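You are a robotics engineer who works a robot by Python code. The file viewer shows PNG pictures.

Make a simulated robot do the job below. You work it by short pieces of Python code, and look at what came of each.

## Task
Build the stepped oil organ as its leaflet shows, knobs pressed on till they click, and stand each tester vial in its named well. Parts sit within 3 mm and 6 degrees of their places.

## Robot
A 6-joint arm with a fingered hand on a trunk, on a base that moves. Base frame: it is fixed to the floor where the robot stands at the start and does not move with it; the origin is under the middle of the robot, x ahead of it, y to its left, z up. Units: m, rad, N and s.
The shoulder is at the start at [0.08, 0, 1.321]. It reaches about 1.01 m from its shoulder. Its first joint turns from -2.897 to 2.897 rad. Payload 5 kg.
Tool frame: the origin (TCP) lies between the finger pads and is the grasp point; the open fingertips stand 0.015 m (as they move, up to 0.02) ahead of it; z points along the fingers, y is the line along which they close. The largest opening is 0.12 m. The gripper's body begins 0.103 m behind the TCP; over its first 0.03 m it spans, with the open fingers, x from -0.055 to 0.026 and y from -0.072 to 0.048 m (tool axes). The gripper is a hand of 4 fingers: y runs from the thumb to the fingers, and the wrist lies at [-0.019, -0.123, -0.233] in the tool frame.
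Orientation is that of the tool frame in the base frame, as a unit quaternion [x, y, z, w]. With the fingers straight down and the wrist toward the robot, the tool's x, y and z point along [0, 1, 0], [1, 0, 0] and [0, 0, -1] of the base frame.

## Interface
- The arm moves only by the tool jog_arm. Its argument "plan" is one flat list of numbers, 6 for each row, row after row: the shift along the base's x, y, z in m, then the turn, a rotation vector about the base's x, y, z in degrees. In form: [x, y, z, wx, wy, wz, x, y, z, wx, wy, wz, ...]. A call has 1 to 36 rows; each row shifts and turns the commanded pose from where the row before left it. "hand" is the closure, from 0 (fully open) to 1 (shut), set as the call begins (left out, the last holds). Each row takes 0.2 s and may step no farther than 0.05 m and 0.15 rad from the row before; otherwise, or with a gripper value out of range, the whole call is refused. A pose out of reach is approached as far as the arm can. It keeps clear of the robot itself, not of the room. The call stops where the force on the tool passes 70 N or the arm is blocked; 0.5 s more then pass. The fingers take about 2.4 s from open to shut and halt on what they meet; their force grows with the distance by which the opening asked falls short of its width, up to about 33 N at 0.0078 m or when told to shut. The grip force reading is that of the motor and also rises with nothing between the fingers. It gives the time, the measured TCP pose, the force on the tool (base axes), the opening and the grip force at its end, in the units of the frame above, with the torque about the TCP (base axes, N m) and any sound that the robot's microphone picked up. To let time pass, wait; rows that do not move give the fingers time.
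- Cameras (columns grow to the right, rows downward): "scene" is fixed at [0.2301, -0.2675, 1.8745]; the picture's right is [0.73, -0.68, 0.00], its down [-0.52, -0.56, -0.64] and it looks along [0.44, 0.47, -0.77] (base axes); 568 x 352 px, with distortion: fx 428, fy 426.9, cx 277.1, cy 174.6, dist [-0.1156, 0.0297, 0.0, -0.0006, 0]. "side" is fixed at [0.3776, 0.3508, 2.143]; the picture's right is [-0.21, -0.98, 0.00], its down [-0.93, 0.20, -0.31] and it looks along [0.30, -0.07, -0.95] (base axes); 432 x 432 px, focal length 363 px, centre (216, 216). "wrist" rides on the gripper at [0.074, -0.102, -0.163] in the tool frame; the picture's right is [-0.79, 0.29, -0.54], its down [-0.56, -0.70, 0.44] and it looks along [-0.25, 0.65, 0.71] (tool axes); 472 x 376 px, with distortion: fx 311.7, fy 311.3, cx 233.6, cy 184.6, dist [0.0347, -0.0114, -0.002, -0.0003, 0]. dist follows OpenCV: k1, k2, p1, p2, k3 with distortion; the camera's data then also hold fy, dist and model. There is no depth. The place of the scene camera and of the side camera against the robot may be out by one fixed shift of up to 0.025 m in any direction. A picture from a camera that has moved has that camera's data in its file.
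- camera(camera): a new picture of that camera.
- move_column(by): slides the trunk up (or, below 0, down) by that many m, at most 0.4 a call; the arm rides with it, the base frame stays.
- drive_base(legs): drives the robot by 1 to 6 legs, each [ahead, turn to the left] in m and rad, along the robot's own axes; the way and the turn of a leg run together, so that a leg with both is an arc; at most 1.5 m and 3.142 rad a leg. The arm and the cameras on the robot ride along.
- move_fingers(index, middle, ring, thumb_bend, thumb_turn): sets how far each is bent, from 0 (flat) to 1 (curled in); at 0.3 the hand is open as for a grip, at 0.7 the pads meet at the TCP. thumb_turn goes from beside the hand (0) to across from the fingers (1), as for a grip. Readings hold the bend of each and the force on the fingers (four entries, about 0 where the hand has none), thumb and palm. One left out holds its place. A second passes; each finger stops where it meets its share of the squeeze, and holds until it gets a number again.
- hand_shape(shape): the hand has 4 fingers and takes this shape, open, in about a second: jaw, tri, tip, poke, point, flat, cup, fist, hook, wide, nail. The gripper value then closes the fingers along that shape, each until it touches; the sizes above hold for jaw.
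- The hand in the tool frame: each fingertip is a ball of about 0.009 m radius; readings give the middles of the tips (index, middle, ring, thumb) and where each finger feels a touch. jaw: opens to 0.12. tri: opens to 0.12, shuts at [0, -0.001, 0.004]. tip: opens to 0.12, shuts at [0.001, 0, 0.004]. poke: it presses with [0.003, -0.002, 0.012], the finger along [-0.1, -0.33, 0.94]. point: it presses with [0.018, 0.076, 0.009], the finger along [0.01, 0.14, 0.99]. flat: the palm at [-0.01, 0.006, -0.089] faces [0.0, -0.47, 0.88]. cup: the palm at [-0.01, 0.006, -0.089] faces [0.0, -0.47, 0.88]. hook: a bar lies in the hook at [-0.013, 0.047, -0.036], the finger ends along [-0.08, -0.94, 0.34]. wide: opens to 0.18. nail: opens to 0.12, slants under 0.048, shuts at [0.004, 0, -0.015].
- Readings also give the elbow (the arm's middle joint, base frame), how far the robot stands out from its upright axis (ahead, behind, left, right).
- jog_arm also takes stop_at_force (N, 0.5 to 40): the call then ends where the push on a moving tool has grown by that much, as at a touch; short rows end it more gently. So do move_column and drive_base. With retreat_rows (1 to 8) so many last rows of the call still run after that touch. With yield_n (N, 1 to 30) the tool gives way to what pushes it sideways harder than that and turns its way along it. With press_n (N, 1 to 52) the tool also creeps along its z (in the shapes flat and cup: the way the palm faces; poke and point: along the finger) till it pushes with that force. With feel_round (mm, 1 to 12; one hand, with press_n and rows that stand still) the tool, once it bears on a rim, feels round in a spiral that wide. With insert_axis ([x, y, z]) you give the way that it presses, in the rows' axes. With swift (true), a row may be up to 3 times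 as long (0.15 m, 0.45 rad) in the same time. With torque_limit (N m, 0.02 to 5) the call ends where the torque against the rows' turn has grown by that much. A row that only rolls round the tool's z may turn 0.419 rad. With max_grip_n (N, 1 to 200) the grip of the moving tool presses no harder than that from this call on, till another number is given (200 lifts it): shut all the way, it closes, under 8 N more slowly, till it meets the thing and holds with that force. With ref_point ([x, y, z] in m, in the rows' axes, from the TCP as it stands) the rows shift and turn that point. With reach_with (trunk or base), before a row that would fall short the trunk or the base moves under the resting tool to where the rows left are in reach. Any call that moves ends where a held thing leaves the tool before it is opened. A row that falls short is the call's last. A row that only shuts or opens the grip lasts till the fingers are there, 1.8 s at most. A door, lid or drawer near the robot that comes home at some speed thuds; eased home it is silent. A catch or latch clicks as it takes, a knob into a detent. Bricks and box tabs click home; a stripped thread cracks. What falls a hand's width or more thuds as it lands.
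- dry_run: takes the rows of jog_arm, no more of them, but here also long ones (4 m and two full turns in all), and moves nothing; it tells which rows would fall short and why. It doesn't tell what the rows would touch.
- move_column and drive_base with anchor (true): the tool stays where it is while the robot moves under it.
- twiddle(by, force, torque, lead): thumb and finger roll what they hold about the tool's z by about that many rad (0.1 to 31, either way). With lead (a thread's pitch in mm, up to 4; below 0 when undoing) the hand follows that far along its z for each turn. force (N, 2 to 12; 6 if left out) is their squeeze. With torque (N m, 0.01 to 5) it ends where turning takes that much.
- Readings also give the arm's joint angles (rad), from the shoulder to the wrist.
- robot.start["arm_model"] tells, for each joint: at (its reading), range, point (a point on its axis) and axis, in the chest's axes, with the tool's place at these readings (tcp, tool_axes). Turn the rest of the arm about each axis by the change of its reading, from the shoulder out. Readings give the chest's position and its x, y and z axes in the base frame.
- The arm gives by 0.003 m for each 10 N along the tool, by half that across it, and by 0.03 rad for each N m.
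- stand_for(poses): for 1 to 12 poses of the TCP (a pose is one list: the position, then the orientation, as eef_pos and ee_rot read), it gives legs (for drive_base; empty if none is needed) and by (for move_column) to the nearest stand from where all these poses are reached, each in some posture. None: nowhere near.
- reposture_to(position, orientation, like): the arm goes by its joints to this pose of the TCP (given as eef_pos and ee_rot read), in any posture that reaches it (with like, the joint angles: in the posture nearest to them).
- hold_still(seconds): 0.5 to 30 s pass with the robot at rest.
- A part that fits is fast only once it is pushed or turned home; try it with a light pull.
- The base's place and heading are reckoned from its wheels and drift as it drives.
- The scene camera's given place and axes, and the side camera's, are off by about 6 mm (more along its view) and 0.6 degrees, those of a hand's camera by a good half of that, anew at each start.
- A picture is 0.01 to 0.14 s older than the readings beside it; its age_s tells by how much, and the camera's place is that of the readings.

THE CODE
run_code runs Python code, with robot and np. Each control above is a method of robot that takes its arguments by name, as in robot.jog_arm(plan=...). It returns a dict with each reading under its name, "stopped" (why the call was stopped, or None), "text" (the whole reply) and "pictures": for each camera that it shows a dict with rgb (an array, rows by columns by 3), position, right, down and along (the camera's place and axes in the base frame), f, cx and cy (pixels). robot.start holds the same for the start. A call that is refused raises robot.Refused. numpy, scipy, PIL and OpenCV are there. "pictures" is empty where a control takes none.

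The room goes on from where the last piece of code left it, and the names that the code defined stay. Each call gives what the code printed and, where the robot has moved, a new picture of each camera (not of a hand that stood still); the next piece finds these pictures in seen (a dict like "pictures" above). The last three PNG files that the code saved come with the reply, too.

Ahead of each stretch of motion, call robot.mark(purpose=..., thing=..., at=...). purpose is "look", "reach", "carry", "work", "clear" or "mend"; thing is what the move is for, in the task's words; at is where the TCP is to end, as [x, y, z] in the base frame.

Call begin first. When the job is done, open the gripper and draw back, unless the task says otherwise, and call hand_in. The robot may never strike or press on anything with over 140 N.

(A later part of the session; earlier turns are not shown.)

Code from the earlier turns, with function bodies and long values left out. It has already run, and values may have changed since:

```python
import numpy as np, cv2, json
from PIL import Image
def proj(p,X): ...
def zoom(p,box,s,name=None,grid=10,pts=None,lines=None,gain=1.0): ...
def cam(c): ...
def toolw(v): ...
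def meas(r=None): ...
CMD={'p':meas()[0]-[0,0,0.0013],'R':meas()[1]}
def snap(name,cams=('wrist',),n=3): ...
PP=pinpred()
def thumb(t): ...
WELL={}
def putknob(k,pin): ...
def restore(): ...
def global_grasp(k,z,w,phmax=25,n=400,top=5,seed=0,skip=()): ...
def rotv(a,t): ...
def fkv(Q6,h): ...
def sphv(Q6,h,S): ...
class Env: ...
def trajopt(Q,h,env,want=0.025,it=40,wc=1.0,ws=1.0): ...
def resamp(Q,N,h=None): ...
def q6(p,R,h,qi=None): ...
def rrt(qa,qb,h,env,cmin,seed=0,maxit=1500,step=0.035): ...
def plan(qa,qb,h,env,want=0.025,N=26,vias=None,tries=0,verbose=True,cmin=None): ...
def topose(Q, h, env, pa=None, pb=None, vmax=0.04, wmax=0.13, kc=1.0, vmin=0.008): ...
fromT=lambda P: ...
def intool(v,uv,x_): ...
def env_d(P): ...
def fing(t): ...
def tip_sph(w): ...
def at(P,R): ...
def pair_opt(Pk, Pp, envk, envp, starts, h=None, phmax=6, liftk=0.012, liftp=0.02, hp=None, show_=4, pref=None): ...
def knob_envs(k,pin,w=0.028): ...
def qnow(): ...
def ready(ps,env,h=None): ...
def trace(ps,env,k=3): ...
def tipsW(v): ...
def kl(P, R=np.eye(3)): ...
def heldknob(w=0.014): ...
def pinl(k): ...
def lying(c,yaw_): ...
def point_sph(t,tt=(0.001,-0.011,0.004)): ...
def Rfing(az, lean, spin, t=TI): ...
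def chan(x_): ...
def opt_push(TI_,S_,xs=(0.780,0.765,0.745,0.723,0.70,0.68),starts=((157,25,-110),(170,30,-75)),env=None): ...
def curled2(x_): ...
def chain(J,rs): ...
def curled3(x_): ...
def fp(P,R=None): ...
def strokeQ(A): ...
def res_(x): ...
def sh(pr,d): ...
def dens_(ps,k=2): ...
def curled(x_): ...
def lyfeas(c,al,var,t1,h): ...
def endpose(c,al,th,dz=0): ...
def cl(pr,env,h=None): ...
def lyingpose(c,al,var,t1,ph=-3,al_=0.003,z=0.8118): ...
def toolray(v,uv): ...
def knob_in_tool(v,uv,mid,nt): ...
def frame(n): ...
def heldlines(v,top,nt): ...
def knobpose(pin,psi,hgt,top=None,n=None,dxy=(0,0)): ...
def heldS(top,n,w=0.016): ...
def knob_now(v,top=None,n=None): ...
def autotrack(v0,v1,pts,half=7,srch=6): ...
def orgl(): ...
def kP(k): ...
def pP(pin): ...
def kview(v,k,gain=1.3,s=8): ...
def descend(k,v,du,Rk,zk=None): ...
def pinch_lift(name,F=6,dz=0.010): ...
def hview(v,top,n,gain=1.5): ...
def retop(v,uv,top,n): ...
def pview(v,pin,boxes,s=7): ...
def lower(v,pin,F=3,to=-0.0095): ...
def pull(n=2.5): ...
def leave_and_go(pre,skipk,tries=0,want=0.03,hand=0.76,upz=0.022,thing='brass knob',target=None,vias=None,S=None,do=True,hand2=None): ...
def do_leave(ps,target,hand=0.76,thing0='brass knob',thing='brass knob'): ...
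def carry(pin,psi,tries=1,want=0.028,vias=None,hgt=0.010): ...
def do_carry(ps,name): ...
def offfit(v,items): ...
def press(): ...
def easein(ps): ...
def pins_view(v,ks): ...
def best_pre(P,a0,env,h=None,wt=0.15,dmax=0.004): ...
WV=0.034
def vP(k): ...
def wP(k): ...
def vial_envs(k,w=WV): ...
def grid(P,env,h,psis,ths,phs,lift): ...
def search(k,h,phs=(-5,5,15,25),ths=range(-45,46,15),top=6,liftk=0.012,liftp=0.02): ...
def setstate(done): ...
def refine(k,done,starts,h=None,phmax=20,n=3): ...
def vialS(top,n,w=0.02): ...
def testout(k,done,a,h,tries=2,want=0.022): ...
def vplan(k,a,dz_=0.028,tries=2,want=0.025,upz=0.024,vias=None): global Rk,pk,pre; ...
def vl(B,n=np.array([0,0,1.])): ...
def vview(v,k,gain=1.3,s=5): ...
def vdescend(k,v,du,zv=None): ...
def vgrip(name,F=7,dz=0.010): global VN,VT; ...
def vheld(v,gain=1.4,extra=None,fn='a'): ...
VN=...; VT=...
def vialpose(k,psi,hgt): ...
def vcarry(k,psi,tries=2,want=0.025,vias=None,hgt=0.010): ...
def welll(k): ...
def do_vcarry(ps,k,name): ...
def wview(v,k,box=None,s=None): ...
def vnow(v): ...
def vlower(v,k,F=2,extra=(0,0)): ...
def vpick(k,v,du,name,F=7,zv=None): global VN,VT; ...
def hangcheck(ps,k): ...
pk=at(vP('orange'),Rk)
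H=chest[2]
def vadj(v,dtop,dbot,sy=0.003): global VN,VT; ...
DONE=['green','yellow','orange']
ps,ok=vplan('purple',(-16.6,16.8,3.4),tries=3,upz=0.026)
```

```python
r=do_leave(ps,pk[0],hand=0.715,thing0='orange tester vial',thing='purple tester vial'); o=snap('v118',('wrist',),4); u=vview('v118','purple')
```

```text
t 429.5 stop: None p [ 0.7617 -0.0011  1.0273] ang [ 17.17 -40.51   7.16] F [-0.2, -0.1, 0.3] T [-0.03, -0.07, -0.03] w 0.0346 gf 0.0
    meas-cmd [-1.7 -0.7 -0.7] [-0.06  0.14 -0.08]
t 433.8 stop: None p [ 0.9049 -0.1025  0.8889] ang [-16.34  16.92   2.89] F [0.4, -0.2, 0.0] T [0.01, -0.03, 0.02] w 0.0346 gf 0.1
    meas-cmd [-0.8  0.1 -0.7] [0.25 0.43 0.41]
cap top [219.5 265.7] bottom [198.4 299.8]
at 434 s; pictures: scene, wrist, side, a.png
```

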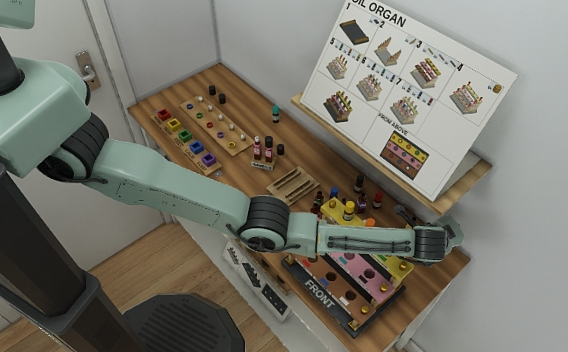

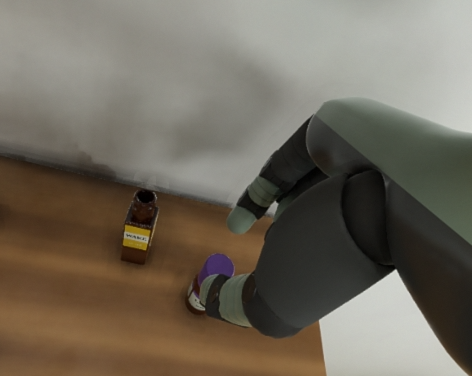

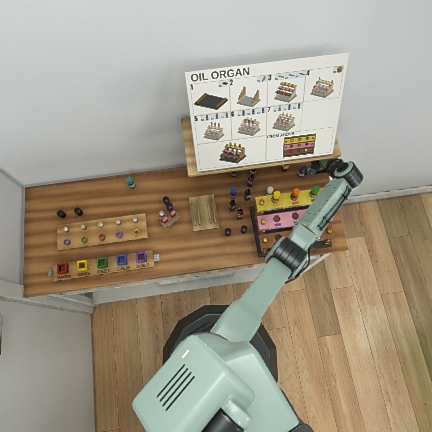

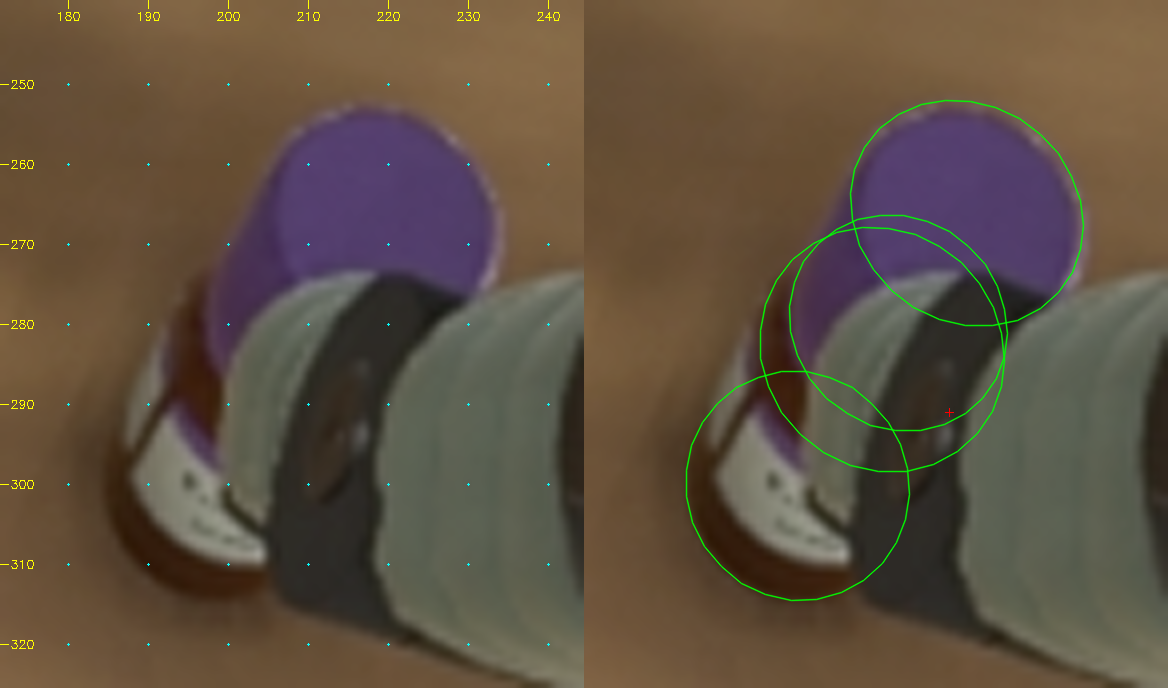

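```python
r=vpick('purple','v118',[0.3,0.1],'v119')
```

```text
shift [-0.  -0.2  0. ]
t 435.2 stop: None p [ 0.9052 -0.1044  0.8611] ang [-16.35  16.9    2.99] F [-0.9, -0.1, -0.1] T [-0.03, 0.03, -0.01] w 0.0346 gf 0.1
    meas-cmd [-1.3 -1.4 -1.2] [0.2  0.35 0.37]
[[0.001, 0.0264, 0.0049], [-0.0111, -0.0039, -0.0566], [-0.0332, -0.008, -0.0668], [-0.0004, -0.0273, 0.0032]] [0.1, 0.0, 0.0, 0.0, 0.0, 0.0]
t 437.1 stop: None p [ 0.9053 -0.1046  0.8616] ang [-16.34  16.85   3.04] F [0.8, -1.3, 0.2] T [0.01, 0.01, -0.03] w 0.0158 gf 7.0
    mean force : [0.06, -0.1, 0.11]
    touch : [[0.0021, 0.0099, 0.0051], None, None, [-0.0002, -0.012, 0.0039]]
    meas-cmd [-1.2 -1.6 -0.7] [0.15 0.31 0.36]
[[0.002, 0.0154, 0.0052], [-0.0108, -0.0046, -0.0679], [-0.0332, -0.0072, -0.0736], [-0.0001, -0.0188, 0.0034]] [6.4, 0.1, 0.0, 0.1, 6.4, 0.0]
t 438.1 stop: None p [ 0.9055 -0.1045  0.8718] ang [-16.22  16.87   3.08] F [-0.2, 0.2, -1.1] T [0.03, 0.01, 0.01] w 0.0155 gf 6.7
    touch : [[0.002, 0.0097, 0.0049], None, None, [-0.0006, -0.0118, 0.0045]]
    meas-cmd [-1.  -1.5 -0.5] [0.16 0.28 0.48]
[[0.002, 0.0154, 0.0052], [-0.011, -0.003, -0.0688], [-0.0333, -0.0047, -0.0781], [-0.0001, -0.0188, 0.0034]] [6.2, 0.0, 0.0, 0.0, 6.3, 0.0]
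[ 0.0049 -0.0013 -0.0026] [ 0.2899  0.0508 -0.9557]
cap top [228.4 247.1] bottom [203.6 287.7]
at 438 s; pictures: scene, wrist, side, a.png
```

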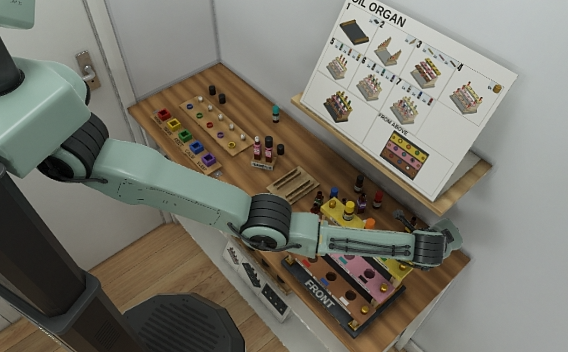

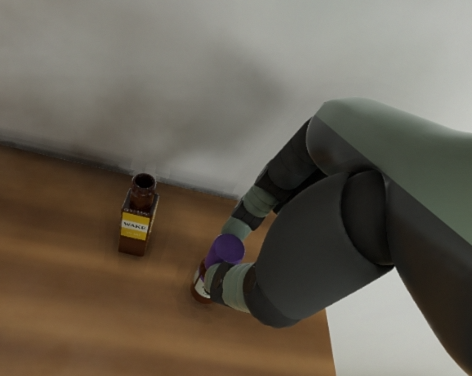

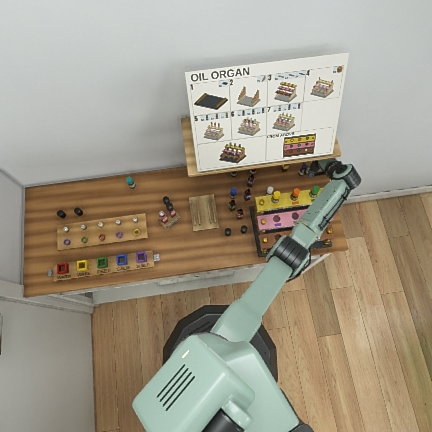

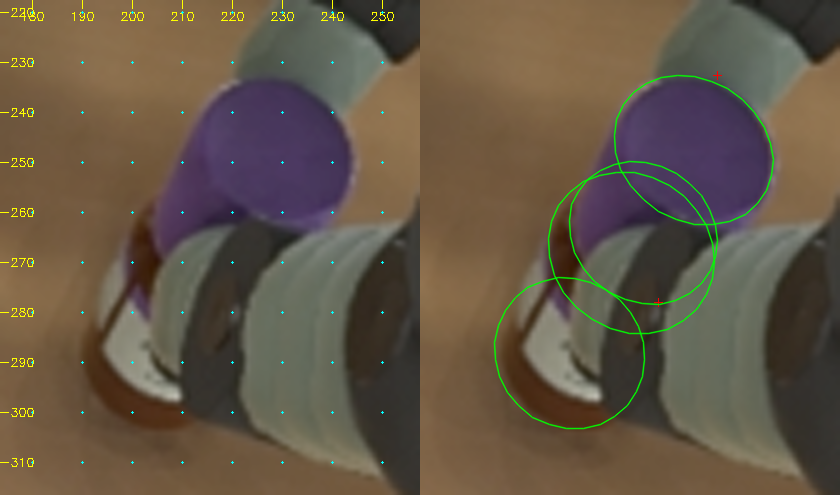

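```python
vadj('v119',[0.6,0.3],[-0.6,0.2],sy=0.0015)
CMD['p'],CMD['R']=meas()
ps,ok=vcarry('purple',-90.5,tries=3,want=0.025); print(ok); hangcheck(ps,'purple')
```

```text
moved [-0.1  0.4 -0.3 -0.4  0. ] res [-0.1 -0.   0.   0. ] VT [ 0.0046 -0.0013 -0.0028] VN [ 0.279  0.055 -0.959]
place [np.float64(18.8), np.float64(23.3), np.float64(35.1)]
   init 2 cost 0.7198 min 4.2
   init 47 cost 0.4524 min 4.2
   init 65 cost 0.4575 min 4.2
   init 59 cost 0.5283 min 4.2
   [(4.2, 'table', 0, 40), (12.0, 'pink', 99, 40), (14.0, 'yelsh', 99, 40), (23.1, 'k1', 71, 40), (23.4, 'leaflet', 11, 37)]
rows 28 ik 0.0000 dry True [(4.0, 'pink', 111, 40), (4.2, 'table', 0, 40), (14.1, 'yelsh', 110, 40), (22.6, 'k1', 80, 40)]
   0 [ 0.905 -0.107  0.875] [-16.45  16.91   3.25] 8
   3 [ 0.898 -0.122  0.898] [-18.55  16.93   4.54] 27
   6 [ 0.862 -0.169  0.939] [-32.16  12.39   7.11] 25
   9 [ 0.807 -0.186  0.977] [-51.26   3.75  10.54] 25
   12 [ 0.754 -0.161  1.024] [-65.15  -3.34  16.78] 30
   15 [ 0.717 -0.107  1.042] [-74.51  -2.87  18.73] 25
   18 [ 0.699 -0.031  1.031] [-81.89   4.14  14.54] 31
   21 [0.698 0.03  1.012] [-87.06  11.19   8.44] 24
   24 [0.704 0.063 0.998] [-90.03  15.59   4.01] 14
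   27 [0.706 0.068 0.988] [-90.5   16.22   3.3 ] 4
max tilt 25.4
True
hanging [(8, 1), (13, 1), (22, 1), (27, 1), (24, 0), (24, -1), (25, -4), (26, -6), (25, -9), (25, -12), (24, -15), (26, -18), (22, -20), (15, -21), (8, -20), (10, -19), (21, -17), (22, -15), (22, -12), (22, -9), (21, -7), (20, -5), (19, -3), (17, -2), (14, -1), (12, 0), (7, 0), (4, 0)]
at 438 s; pictures: scene, wrist, side
```

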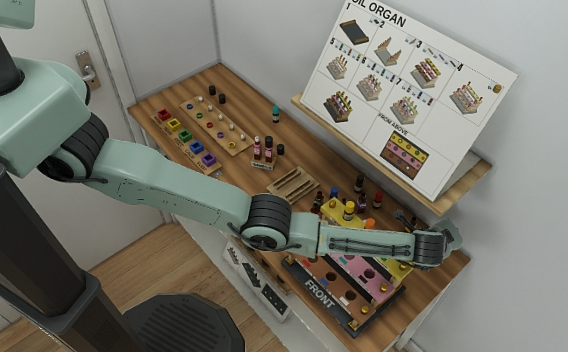

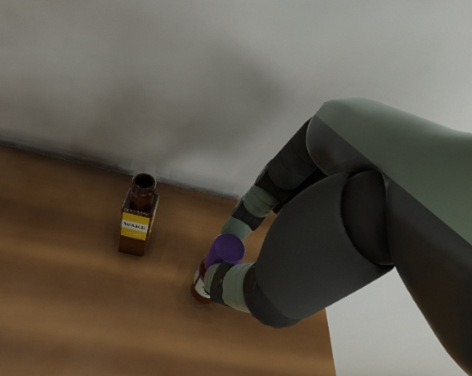

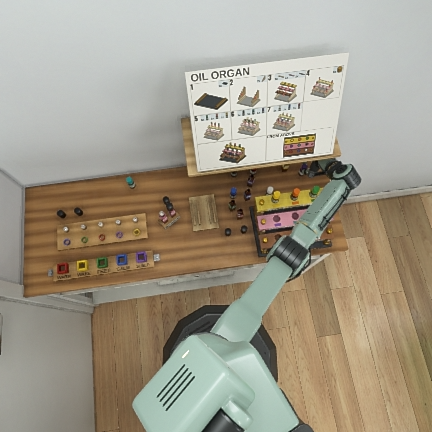

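```python
do_vcarry(ps,'purple','v120')
```

```text
t 443.9 stop: None p [0.7052 0.0674 0.989 ] ang [-90.76  16.17   3.29] F [1.2, 0.2, -0.5] T [0.01, -0.02, -0.06] w 0.0155 gf 7.1
    touch : [[0.0023, 0.0099, 0.0041], None, None, [0.0012, -0.0121, 0.0035]]
    meas-cmd [-0.4 -0.4  0.9] [ 0.01  0.05 -0.26]
[[0.002, 0.0154, 0.0052], [-0.011, -0.003, -0.0688], [-0.0333, -0.0047, -0.0781], [0.0014, -0.0188, 0.0025]] [6.2, 0.1, 0.0, 0.0, 6.3, 0.1]
cap top [228.9 247.3] bottom [203.1 287.9]
well px [199.  293.4]
at 444 s; pictures: scene, wrist, side, a.png, b.png
```

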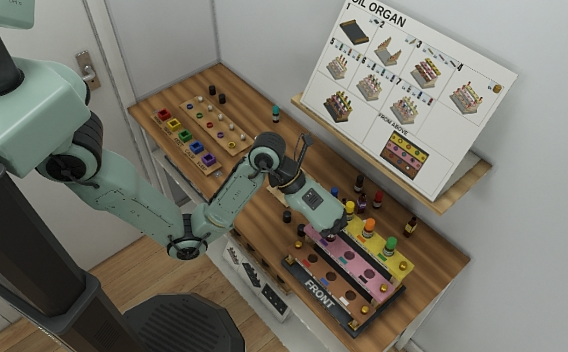

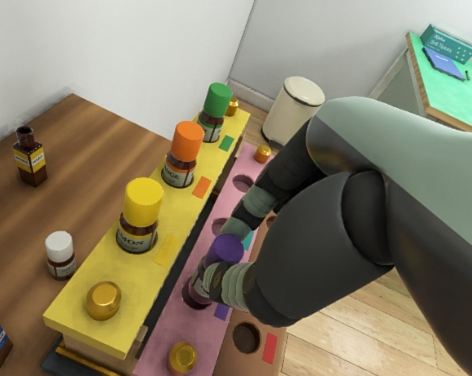

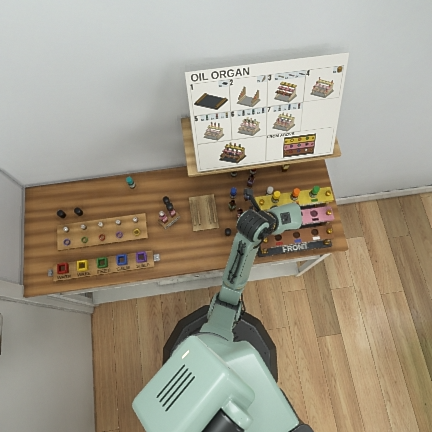

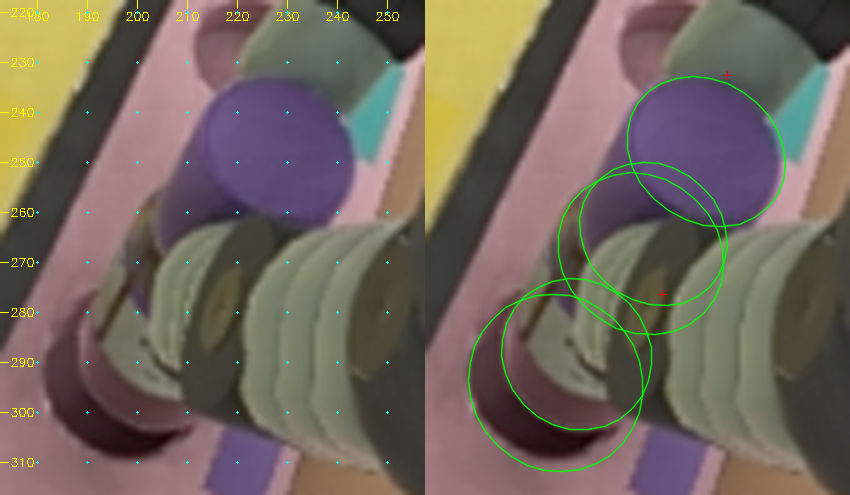

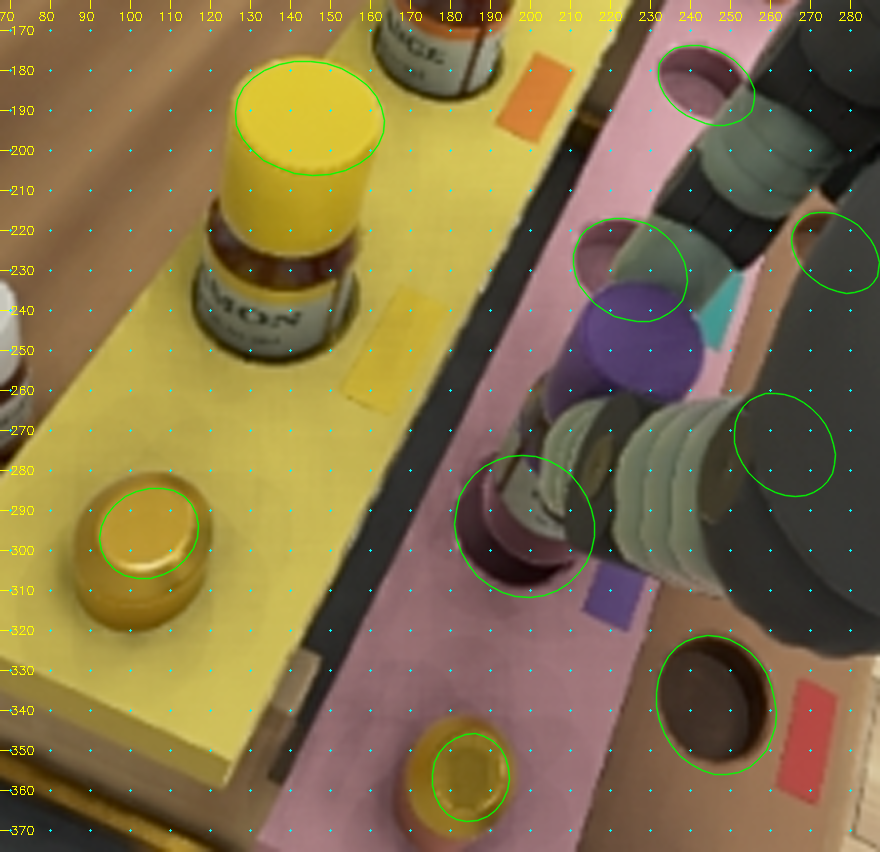

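```python
offfit('v120',[(WELL['purple'],[-0.2,-1.2])]*2+[(PP['L2']+[0,0,0.0075],[0,-1.0]),(WELL['red'],[0,-0.8]),(WELL['black'],[0,-0.3]),(PP['L3']+[0,0,0.0075],[0.2,-1.0])])
vadj('v120',[-0.2,0.1],[-0.3,0.0],sy=0.0015)
r,hg=vlower('v120','purple')
o=snap('v121',('wrist',),4); vheld('v121',extra=welll('purple'))
```

```text
v120 off [-0.2  0.5 -0.   0.5  0.3 -0.2] res [ 0.2  0.4  0.2  0.4 -0.  -0.1 -0.1 -0.1 -0.1 -0.2 -0.1 -0.1]
moved [-0.1 -0.1 -0.1 -0.2 -0. ] res [ 0. -0.  0.  0.] VT [ 0.0046 -0.0015 -0.0027] VN [ 0.278  0.055 -0.959]
offset [-0.5  0.3 10.8] tilt [-0. -0.]
t 446.1 stop: stopped in row 9: the force on the tool changed by as much as was asked; the commanded pose now lies on the row's line, as far along as the tool got p [0.7058 0.0685 0.9666] ang [-90.71  16.31   3.23] F [-0.9, 0.8, 0.4] T [0.04, -0.02, 0.02] w 0.0154 gf 7.6
    touch : [[0.0017, 0.0098, 0.0047], None, None, [0.0002, -0.012, 0.0047]]
    meas-cmd [0. 0. 0.] [0. 0. 0.]
[[0.002, 0.0154, 0.0052], [-0.011, -0.003, -0.0688], [-0.0333, -0.0047, -0.0781], [0.0014, -0.0188, 0.0025]] [6.3, 0.1, 0.0, 0.1, 6.5, 0.0] hgt -11.5
cap top [228.7 247.4] bottom [202.8 287.9]
at 446 s; pictures: scene, wrist, side, a.png
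```

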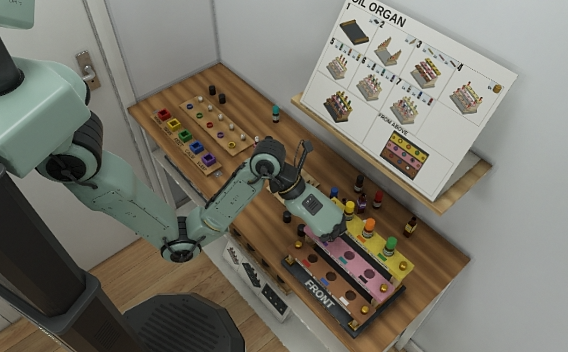

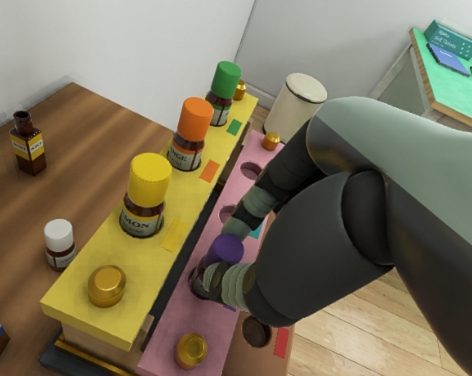

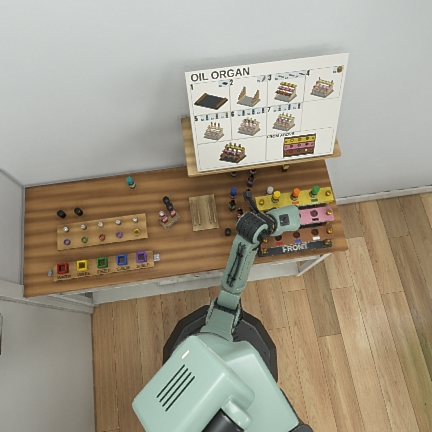

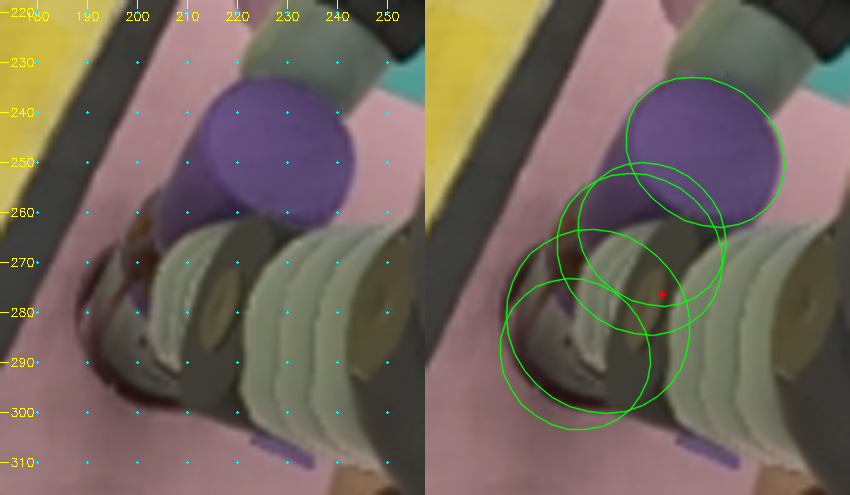

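```python
DONE=['green','yellow','orange','purple']
refine('black',DONE,[(-100,26,10,-84),(-27,10,10,-88)],h=H,phmax=10,n=2)
refine('teal',DONE+['black'],[(-85,25,4,-80),(-80,15,0,-100)],h=H,phmax=8,n=2)
refine('teal',DONE,[(-85,25,4,-80),(-80,15,0,-100)],h=H,phmax=8,n=2)
refine('black',DONE+['teal'],[(-100,26,10,-75),(-27,10,10,-75),(-100,26,10,-105)],h=H,phmax=10,n=3); setstate(DONE)
```

```text
black ['orange', 'purple'] 1.3162
   (np.float64(19.9), [-99.5, 27.6, 10.0, -85.6], 1.316, np.float64(18.6), np.float64(17.8), [(18.6, 'sqPn', 0, 17), (18.7, 'leaflet', 1, 56)], [(17.9, 'yelsh', 0, 0), (24.2, 'k4', 0, 0)])
   (np.float64(19.7), [-24.0, 14.6, 10.0, -87.5], 1.316, np.float64(18.8), np.float64(17.9), [(18.8, 'wall', 1, 4), (18.8, 'sqPn', 0, 19)], [(17.9, 'yelsh', 0, 0), (24.6, 'k4', 0, 0)])
teal ['purple', 'black'] 1.3162
   (np.float64(17.0), [-80.3, 25.3, 4.3, -80.3], 1.316, np.float64(39.4), np.float64(13.3), [(39.4, 'wall', 1, 0), (45.4, 'table', 0, 6)], [(13.3, 'black', 0, 2), (13.3, 'yelsh', 0, 0)])
   (np.float64(16.6), [-83.9, 17.4, 1.9, -81.7], 1.316, np.float64(36.3), np.float64(13.1), [(36.4, 'wall', 0, 37), (46.2, 'table', 0, 6)], [(13.1, 'yelsh', 0, 0), (13.1, 'purple', 0, 8)])
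teal ['orange', 'purple'] 1.3162
   (np.float64(19.1), [-63.6, 65.1, 4.0, -84.1], 1.316, np.float64(25.0), np.float64(15.5), [(25.0, 'ins1', 0, 34), (31.5, 'table', 0, 19)], [(15.5, 'yelsh', 0, 0), (15.5, 'purple', 0, 8)])
   (np.float64(18.3), [-85.8, 20.6, -8.0, -93.4], 1.316, np.float64(39.9), np.float64(16.0), [(39.9, 'wall', 0, 0), (43.9, 'table', 0, 0)], [(16.0, 'purple', 0, 8), (16.0, 'yelsh', 0, 0)])
black ['purple', 'teal'] 1.3162
   (np.float64(15.3), [-99.1, 28.3, 10.0, -75.2], 1.316, np.float64(18.3), np.float64(13.4), [(18.3, 'sqPn', 0, 4), (20.1, 'sqP', 0, 17)], [(13.4, 'teal', 0, 8), (13.4, 'yelsh', 0, 0)])
   (np.float64(15.0), [-105.4, 30.3, 8.8, -76.4], 1.316, np.float64(14.6), np.float64(13.6), [(14.7, 'sqPn', 0, 4), (20.9, 'blue', 0, 19)], [(13.6, 'yelsh', 0, 0), (13.6, 'teal', 0, 8)])
   (np.float64(14.2), [-15.5, 20.3, 9.6, -74.7], 1.316, np.float64(16.2), np.float64(12.7), [(16.3, 'red', 0, 18), (16.3, 'sqPn', 0, 20)], [(12.7, 'teal', 0, 8), (12.7, 'yelsh', 0, 0)])
at 446 s; pictures: none, as the robot has not moved
```

```python
ps,ok=vplan('black',(-99.5,27.6,9),tries=3,upz=0.026); print(ok, np.round(q6(*pk,H),2)); print(Env(tip_sph(WV),skip=('black','blackb')).rep(q6(*pk,H)[None],H,8))
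```

```text
[np.float64(17.7), np.float64(17.7), np.float64(8.3), np.float64(0.3)] to vial 0.3
[-101.7   29.3   14.3   -0.    -0. ] [(22.0, 'leaflet', 0, 56), (24.8, 'brLw', 0, 37), (29.1, 'brL', 0, 55), (33.0, 'wall', 0, 37), (34.9, 'sqPn', 0, 2)]
   init 2 cost 0.2327 min 8.6
   init 74 cost 0.2327 min 8.6
   init 49 cost 0.2329 min 8.6
   init 56 cost 0.2327 min 8.6
   [(8.6, 'black', 99, 6), (11.2, 'purple', 0, 6), (22.0, 'leaflet', 99, 56), (23.3, 'yellow', 14, 0), (24.8, 'brLw', 99, 37)]
rows 23 ik 0.0000 dry True [(2.9, 'purple', 1, 6), (8.6, 'black', 91, 6), (10.6, 'purpleb', 0, 6), (19.0, 'yelsh', 0, 0)]
   0 [0.706 0.069 0.967] [-90.71  16.31   3.23] 3
   3 [0.706 0.069 0.987] [-90.71  16.31   3.23] 7
   6 [0.724 0.081 1.022] [-86.36  18.15  12.7 ] 25
   9 [0.775 0.112 1.031] [-75.54  15.52  31.71] 24
   12 [0.818 0.137 0.997] [-72.2   14.13  38.53] 24
   15 [0.885 0.164 0.964] [-79.33  23.23  35.  ] 32
   18 [0.938 0.175 0.927] [-92.54  30.22  23.94] 25
   21 [0.956 0.166 0.894] [-100.86   29.62   15.33] 12
   22 [0.957 0.164 0.889] [-101.74   29.34   14.34] 9
True [ 0.43  0.5   1.37 -0.84 -1.49  1.75]
[(17.7, 'sqPn', 0, 17), (19.9, 'sqP', 0, 17), (22.8, 'blue', 0, 19), (25.3, 'brL', 0, 56), (28.2, 'red', 0, 2), (28.2, 'sqBn', 0, 21), (28.3, 'leaflet', 0, 56), (31.7, 'sqB', 0, 17)]
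at 446 s; pictures: scene, wrist, side
```

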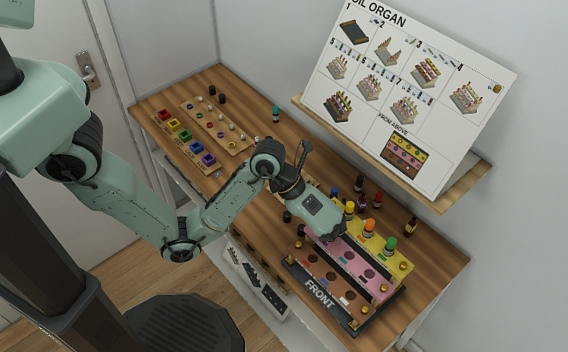

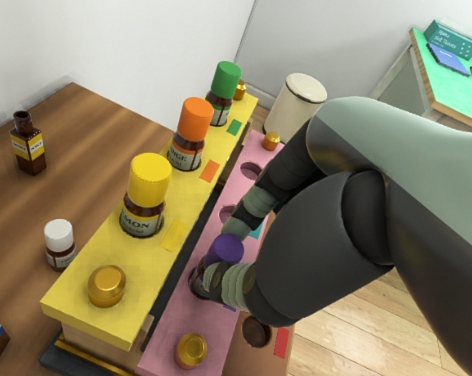

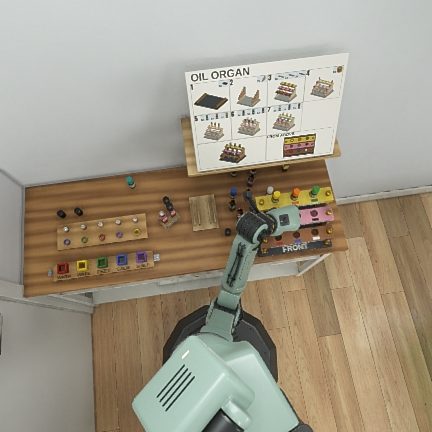

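```python
r=do_leave(ps,pk[0],hand=0.715,thing0='purple tester vial',thing='black tester vial'); o=snap('v122',('wrist',),4); u=vview('v122','black',gain=1.8)
```

```text
t 448.4 stop: None p [0.7056 0.0669 0.9864] ang [-90.63  16.27   3.32] F [0.4, -0.1, -0.1] T [-0.03, 0.02, -0.01] w 0.0357 gf 0.1
    meas-cmd [-0.2 -1.7 -1. ] [-0.09  0.04  0.06]
t 452.6 stop: None p [0.9578 0.1643 0.8897] ang [-101.83   29.54   14.08] F [-0.1, 0.4, -0.1] T [-0.02, 0.0, -0.02] w 0.0357 gf 0.0
    meas-cmd [0.9 0.  0.4] [ 0.18 -0.24  0.04]
cap top [225.2 274.1] bottom [215.8 325.9]
at 453 s; pictures: scene, wrist, side, a.png
```

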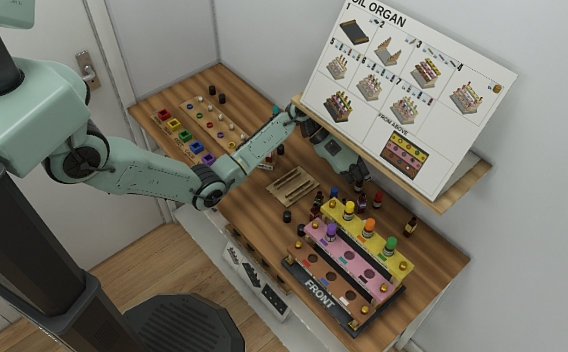

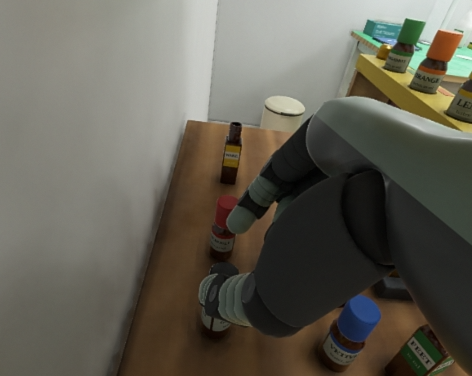

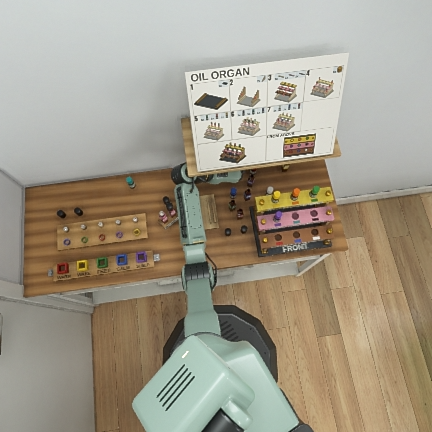

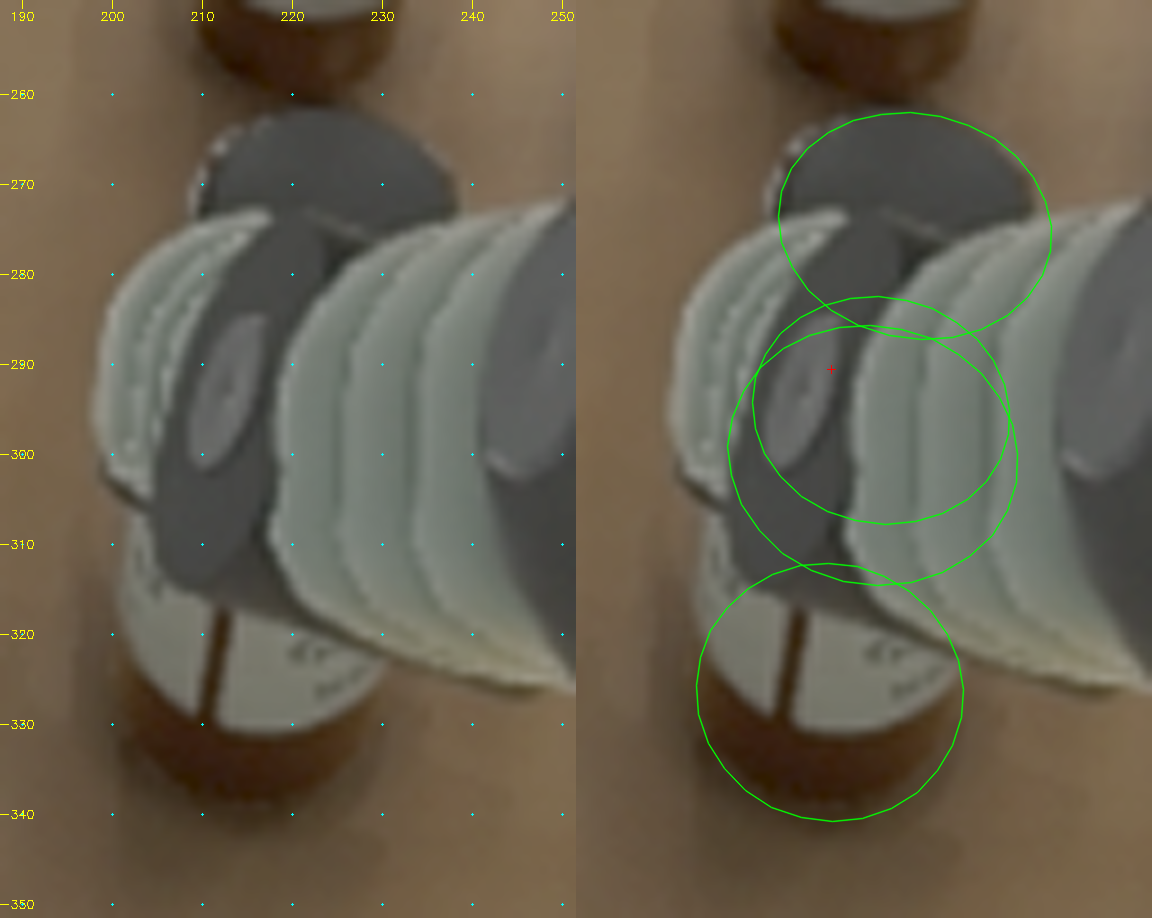

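```python
r=vpick('black','v122',[-1.5,-0.8],'v123'); vheld('v123',gain=1.9)
```

```text
shift [ 0.9 -0.4  0.1]
t 453.9 stop: None p [0.9563 0.1631 0.8608] ang [-99.32  27.46   9.25] F [0.5, 0.2, 0.7] T [-0.04, -0.02, 0.02] w 0.0357 gf 0.0
    meas-cmd [-0.6 -0.2 -0. ] [-0.19  0.17  0.06]
[[0.0008, 0.0264, 0.0054], [-0.0114, -0.0041, -0.0556], [-0.033, -0.009, -0.066], [0.0, -0.0269, 0.0044]] [0.0, 0.0, 0.0, 0.0, 0.0, 0.0]
t 456.0 stop: None p [0.9563 0.163  0.861 ] ang [-99.35  27.5    9.24] F [-0.2, -0.1, -0.4] T [0.01, -0.02, 0.0] w 0.0177 gf 7.1
    mean force : [0.17, 0.01, -0.01]
    touch : [[0.0006, 0.0104, 0.004], None, None, [0.0003, -0.0099, 0.0051]]
    meas-cmd [-0.7 -0.3  0.2] [-0.19  0.14  0.04]
[[0.0012, 0.0179, 0.0044], [-0.0107, -0.0051, -0.0669], [-0.0333, -0.0069, -0.0746], [-0.0006, -0.018, 0.0031]] [5.6, 0.0, 0.0, 0.0, 5.6, 0.1]
t 457.2 stop: None p [0.9555 0.1617 0.8724] ang [-99.46  27.61   9.24] F [-0.1, 0.9, 0.2] T [0.03, 0.0, 0.01] w 0.0177 gf 7.8
    touch : [[0.0007, 0.0108, 0.0042], None, None, [0.0005, -0.0102, 0.0053]]
    meas-cmd [-1.5 -1.6  1.6] [-0.21  0.03 -0.07]
[[0.0012, 0.0179, 0.0044], [-0.0112, -0.0031, -0.0685], [-0.033, -0.0045, -0.0783], [-0.0006, -0.018, 0.0031]] [5.6, 0.0, 0.0, 0.0, 5.6, 0.0]
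[ 0.0059 -0.0011 -0.0022] [ 0.4617  0.1424 -0.8755]
cap top [226.9 246.1] bottom [214.9 299.7]
cap top [226.9 246.1] bottom [214.9 299.7]
at 457 s; pictures: scene, wrist, side, a.png
```

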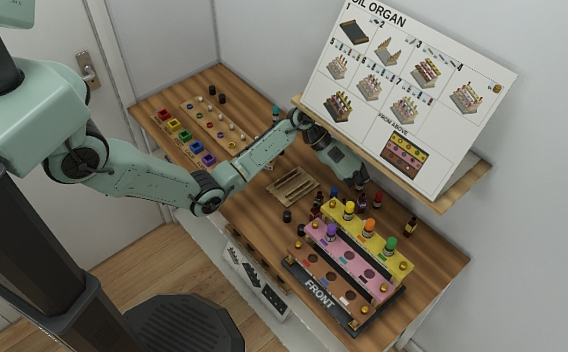

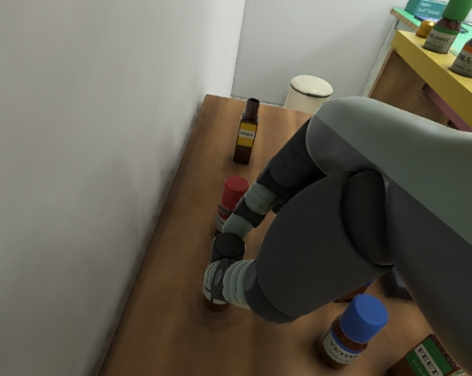

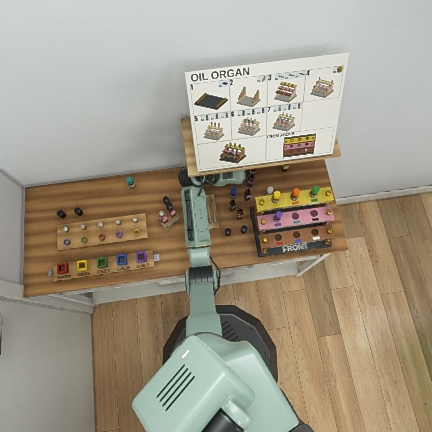

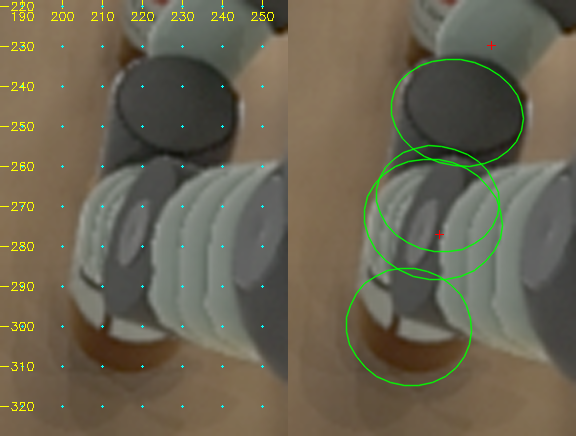

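```python
vadj('v123',[1.7,-1.3],[2.0,-3.2])
def vheld(v,gain=1.4,extra=None,fn='a'):
    cm=cam(v); p,R=toolw(v); n=R@VN; B=p+R@VT-n*0.0655; L=vl(B,n); U=np.vstack([proj(cm,l) for l in L]); b=(max(int(U[:,0].min())-12,0),max(int(U[:,1].min())-8,0),int(U[:,0].max())+8,min(int(U[:,1].max())+14,376))
    w_,h_=b[2]-b[0],b[3]-b[1]; vert=w_>h_*1.3; s=int(min(9,1000//w_,520//h_)) if vert else int(min(9,600//w_,900//h_))
    print('cap top',np.round(proj(cm,B+n*0.0655)[0],1),'bottom',np.round(proj(cm,B)[0],1))
    A=[zoom(cm,b,s,None,10,None,None,gain),zoom(cm,b,s,None,0,None,[proj(cm,l) for l in [L[0],L[3]]+(extra or [])],gain)]
    Image.fromarray(np.vstack(A) if vert else np.hstack(A)).save('/tmp/%s.png'%fn)
vheld('v123',gain=1.9)
CMD['p'],CMD['R']=meas()
ps,ok=vcarry('black',-85.6,tries=3,want=0.025); print(ok); hangcheck(ps,'black')
```

```text
moved [1.4 0.7 3.  0.6 0.1] res [-0.1 -0.1 -0.   0.1] VT [ 0.0052  0.0003 -0.0024] VN [ 0.463  0.119 -0.879]
cap top [228.5 244.8] bottom [216.9 296.5]
place [np.float64(17.7), np.float64(22.7), np.float64(33.9)]
   init 2 cost 0.6173 min 3.7
   init 86 cost 0.3970 min 5.5
   init 125 cost 0.4696 min 5.5
   init 80 cost 0.3954 min 5.5
   [(5.5, 'table', 0, 40), (12.0, 'pink', 99, 40), (14.0, 'yelsh', 99, 40), (16.4, 'brL', 0, 61), (17.7, 'leaflet', 0, 61)]
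rows 27 ik 0.0000 dry True [(4.0, 'pink', 107, 40), (5.5, 'table', 0, 40), (14.1, 'yelsh', 106, 40), (16.4, 'brL', 0, 61)]
   0 [0.954 0.162 0.876] [-98.91  28.29  10.45] 9
   3 [0.939 0.164 0.903] [-94.16  33.06  19.4 ] 31
   6 [0.901 0.168 0.953] [-83.28  39.35  34.87] 25
   9 [0.844 0.16  1.011] [-72.22  41.25  49.14] 24
   12 [0.801 0.123 1.066] [-73.27  40.53  50.63] 33
   15 [0.763 0.072 1.093] [-80.38  37.25  43.93] 27
   18 [0.721 0.016 1.084] [-86.96  30.41  33.43] 24
   21 [ 0.69  -0.044  1.027] [-87.87  24.01  16.73] 30
   24 [ 0.698 -0.067  0.995] [-85.6   27.57   7.69] 12
   26 [ 0.698 -0.067  0.987] [-85.6   27.57   7.69] 4
max tilt 38.2
True
hanging [(9, 1), (16, 2), (24, 4), (29, 7), (22, 10), (23, 14), (25, 17), (33, 20), (27, 23), (24, 26), (23, 27), (27, 27), (19, 26), (12, 24), (18, 22), (24, 19), (32, 15), (28, 11), (28, 7), (35, 3), (40, -1), (28, -3), (21, -2), (17, -1), (12, 0), (7, 0), (4, 0)]
at 457 s; pictures: scene, wrist, side, a.png
```

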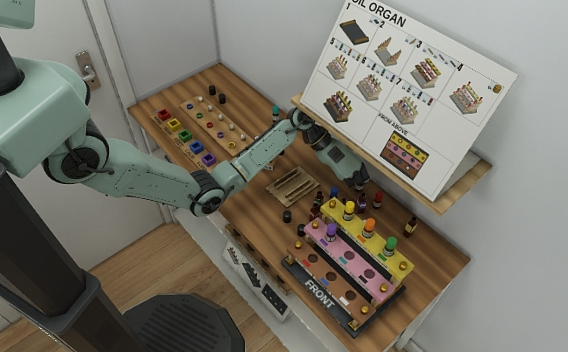

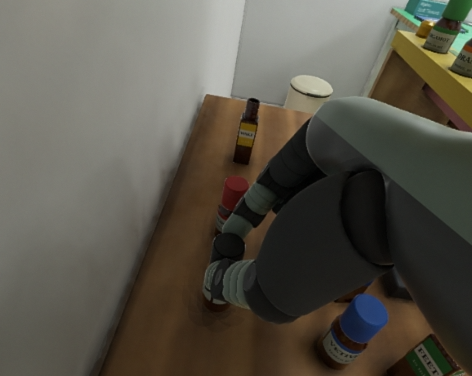

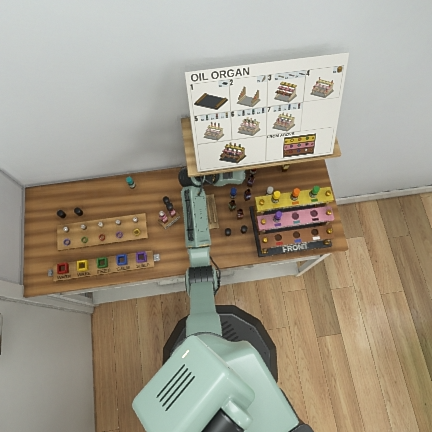

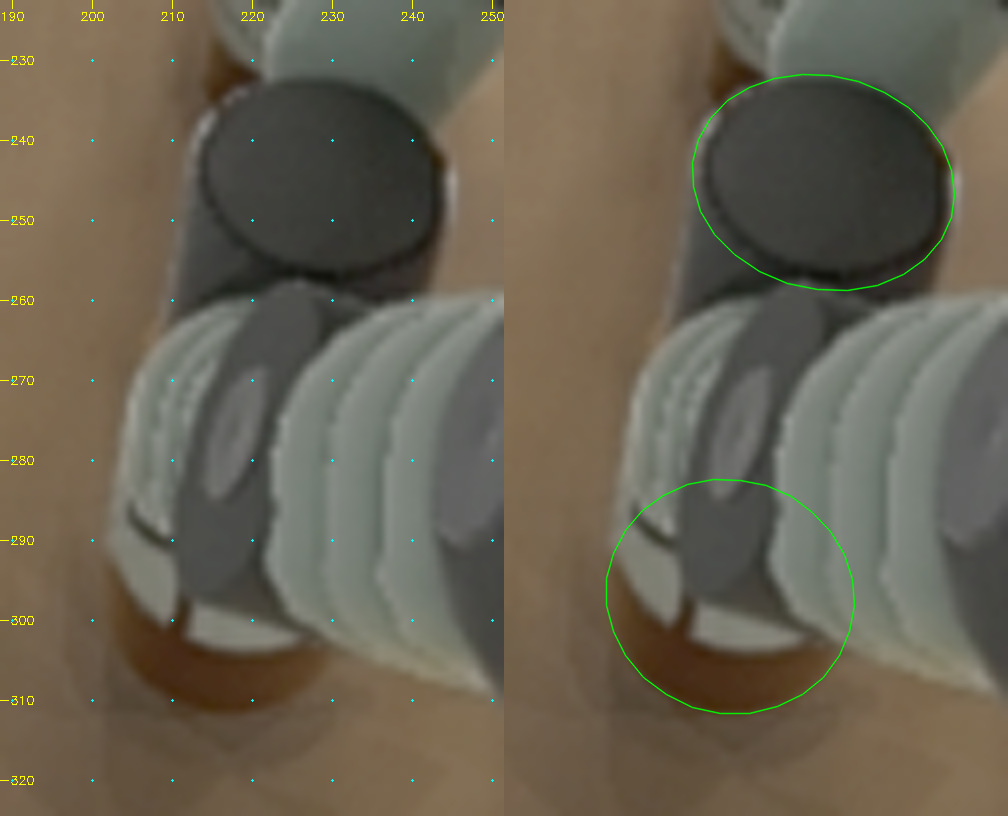

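```python
do_vcarry(ps,'black','v124'); vheld('v124',gain=1.8,extra=welll('black'))
```

```text
t 462.9 stop: None p [ 0.7002 -0.0668  0.9854] ang [-85.86  27.52   7.14] F [-0.3, -0.5, -0.5] T [0.01, 0.0, 0.01] w 0.0176 gf 6.6
    touch : [[0.0005, 0.0117, 0.0047], None, None, [-0.0009, -0.0099, 0.0052]]
    meas-cmd [ 1.8  0.  -1.9] [ 0.48  0.09 -0.01]
[[0.0012, 0.0179, 0.0044], [-0.0112, -0.0031, -0.0685], [-0.033, -0.0045, -0.0783], [-0.0006, -0.018, 0.0031]] [5.6, 0.0, 0.0, 0.0, 5.4, 0.0]
cap top [228.5 244.8] bottom [216.9 296.5]
well px [218.  301.7]
cap top [228.5 244.8] bottom [216.9 296.5]
at 463 s; pictures: scene, wrist, side, b.png, a.png
```

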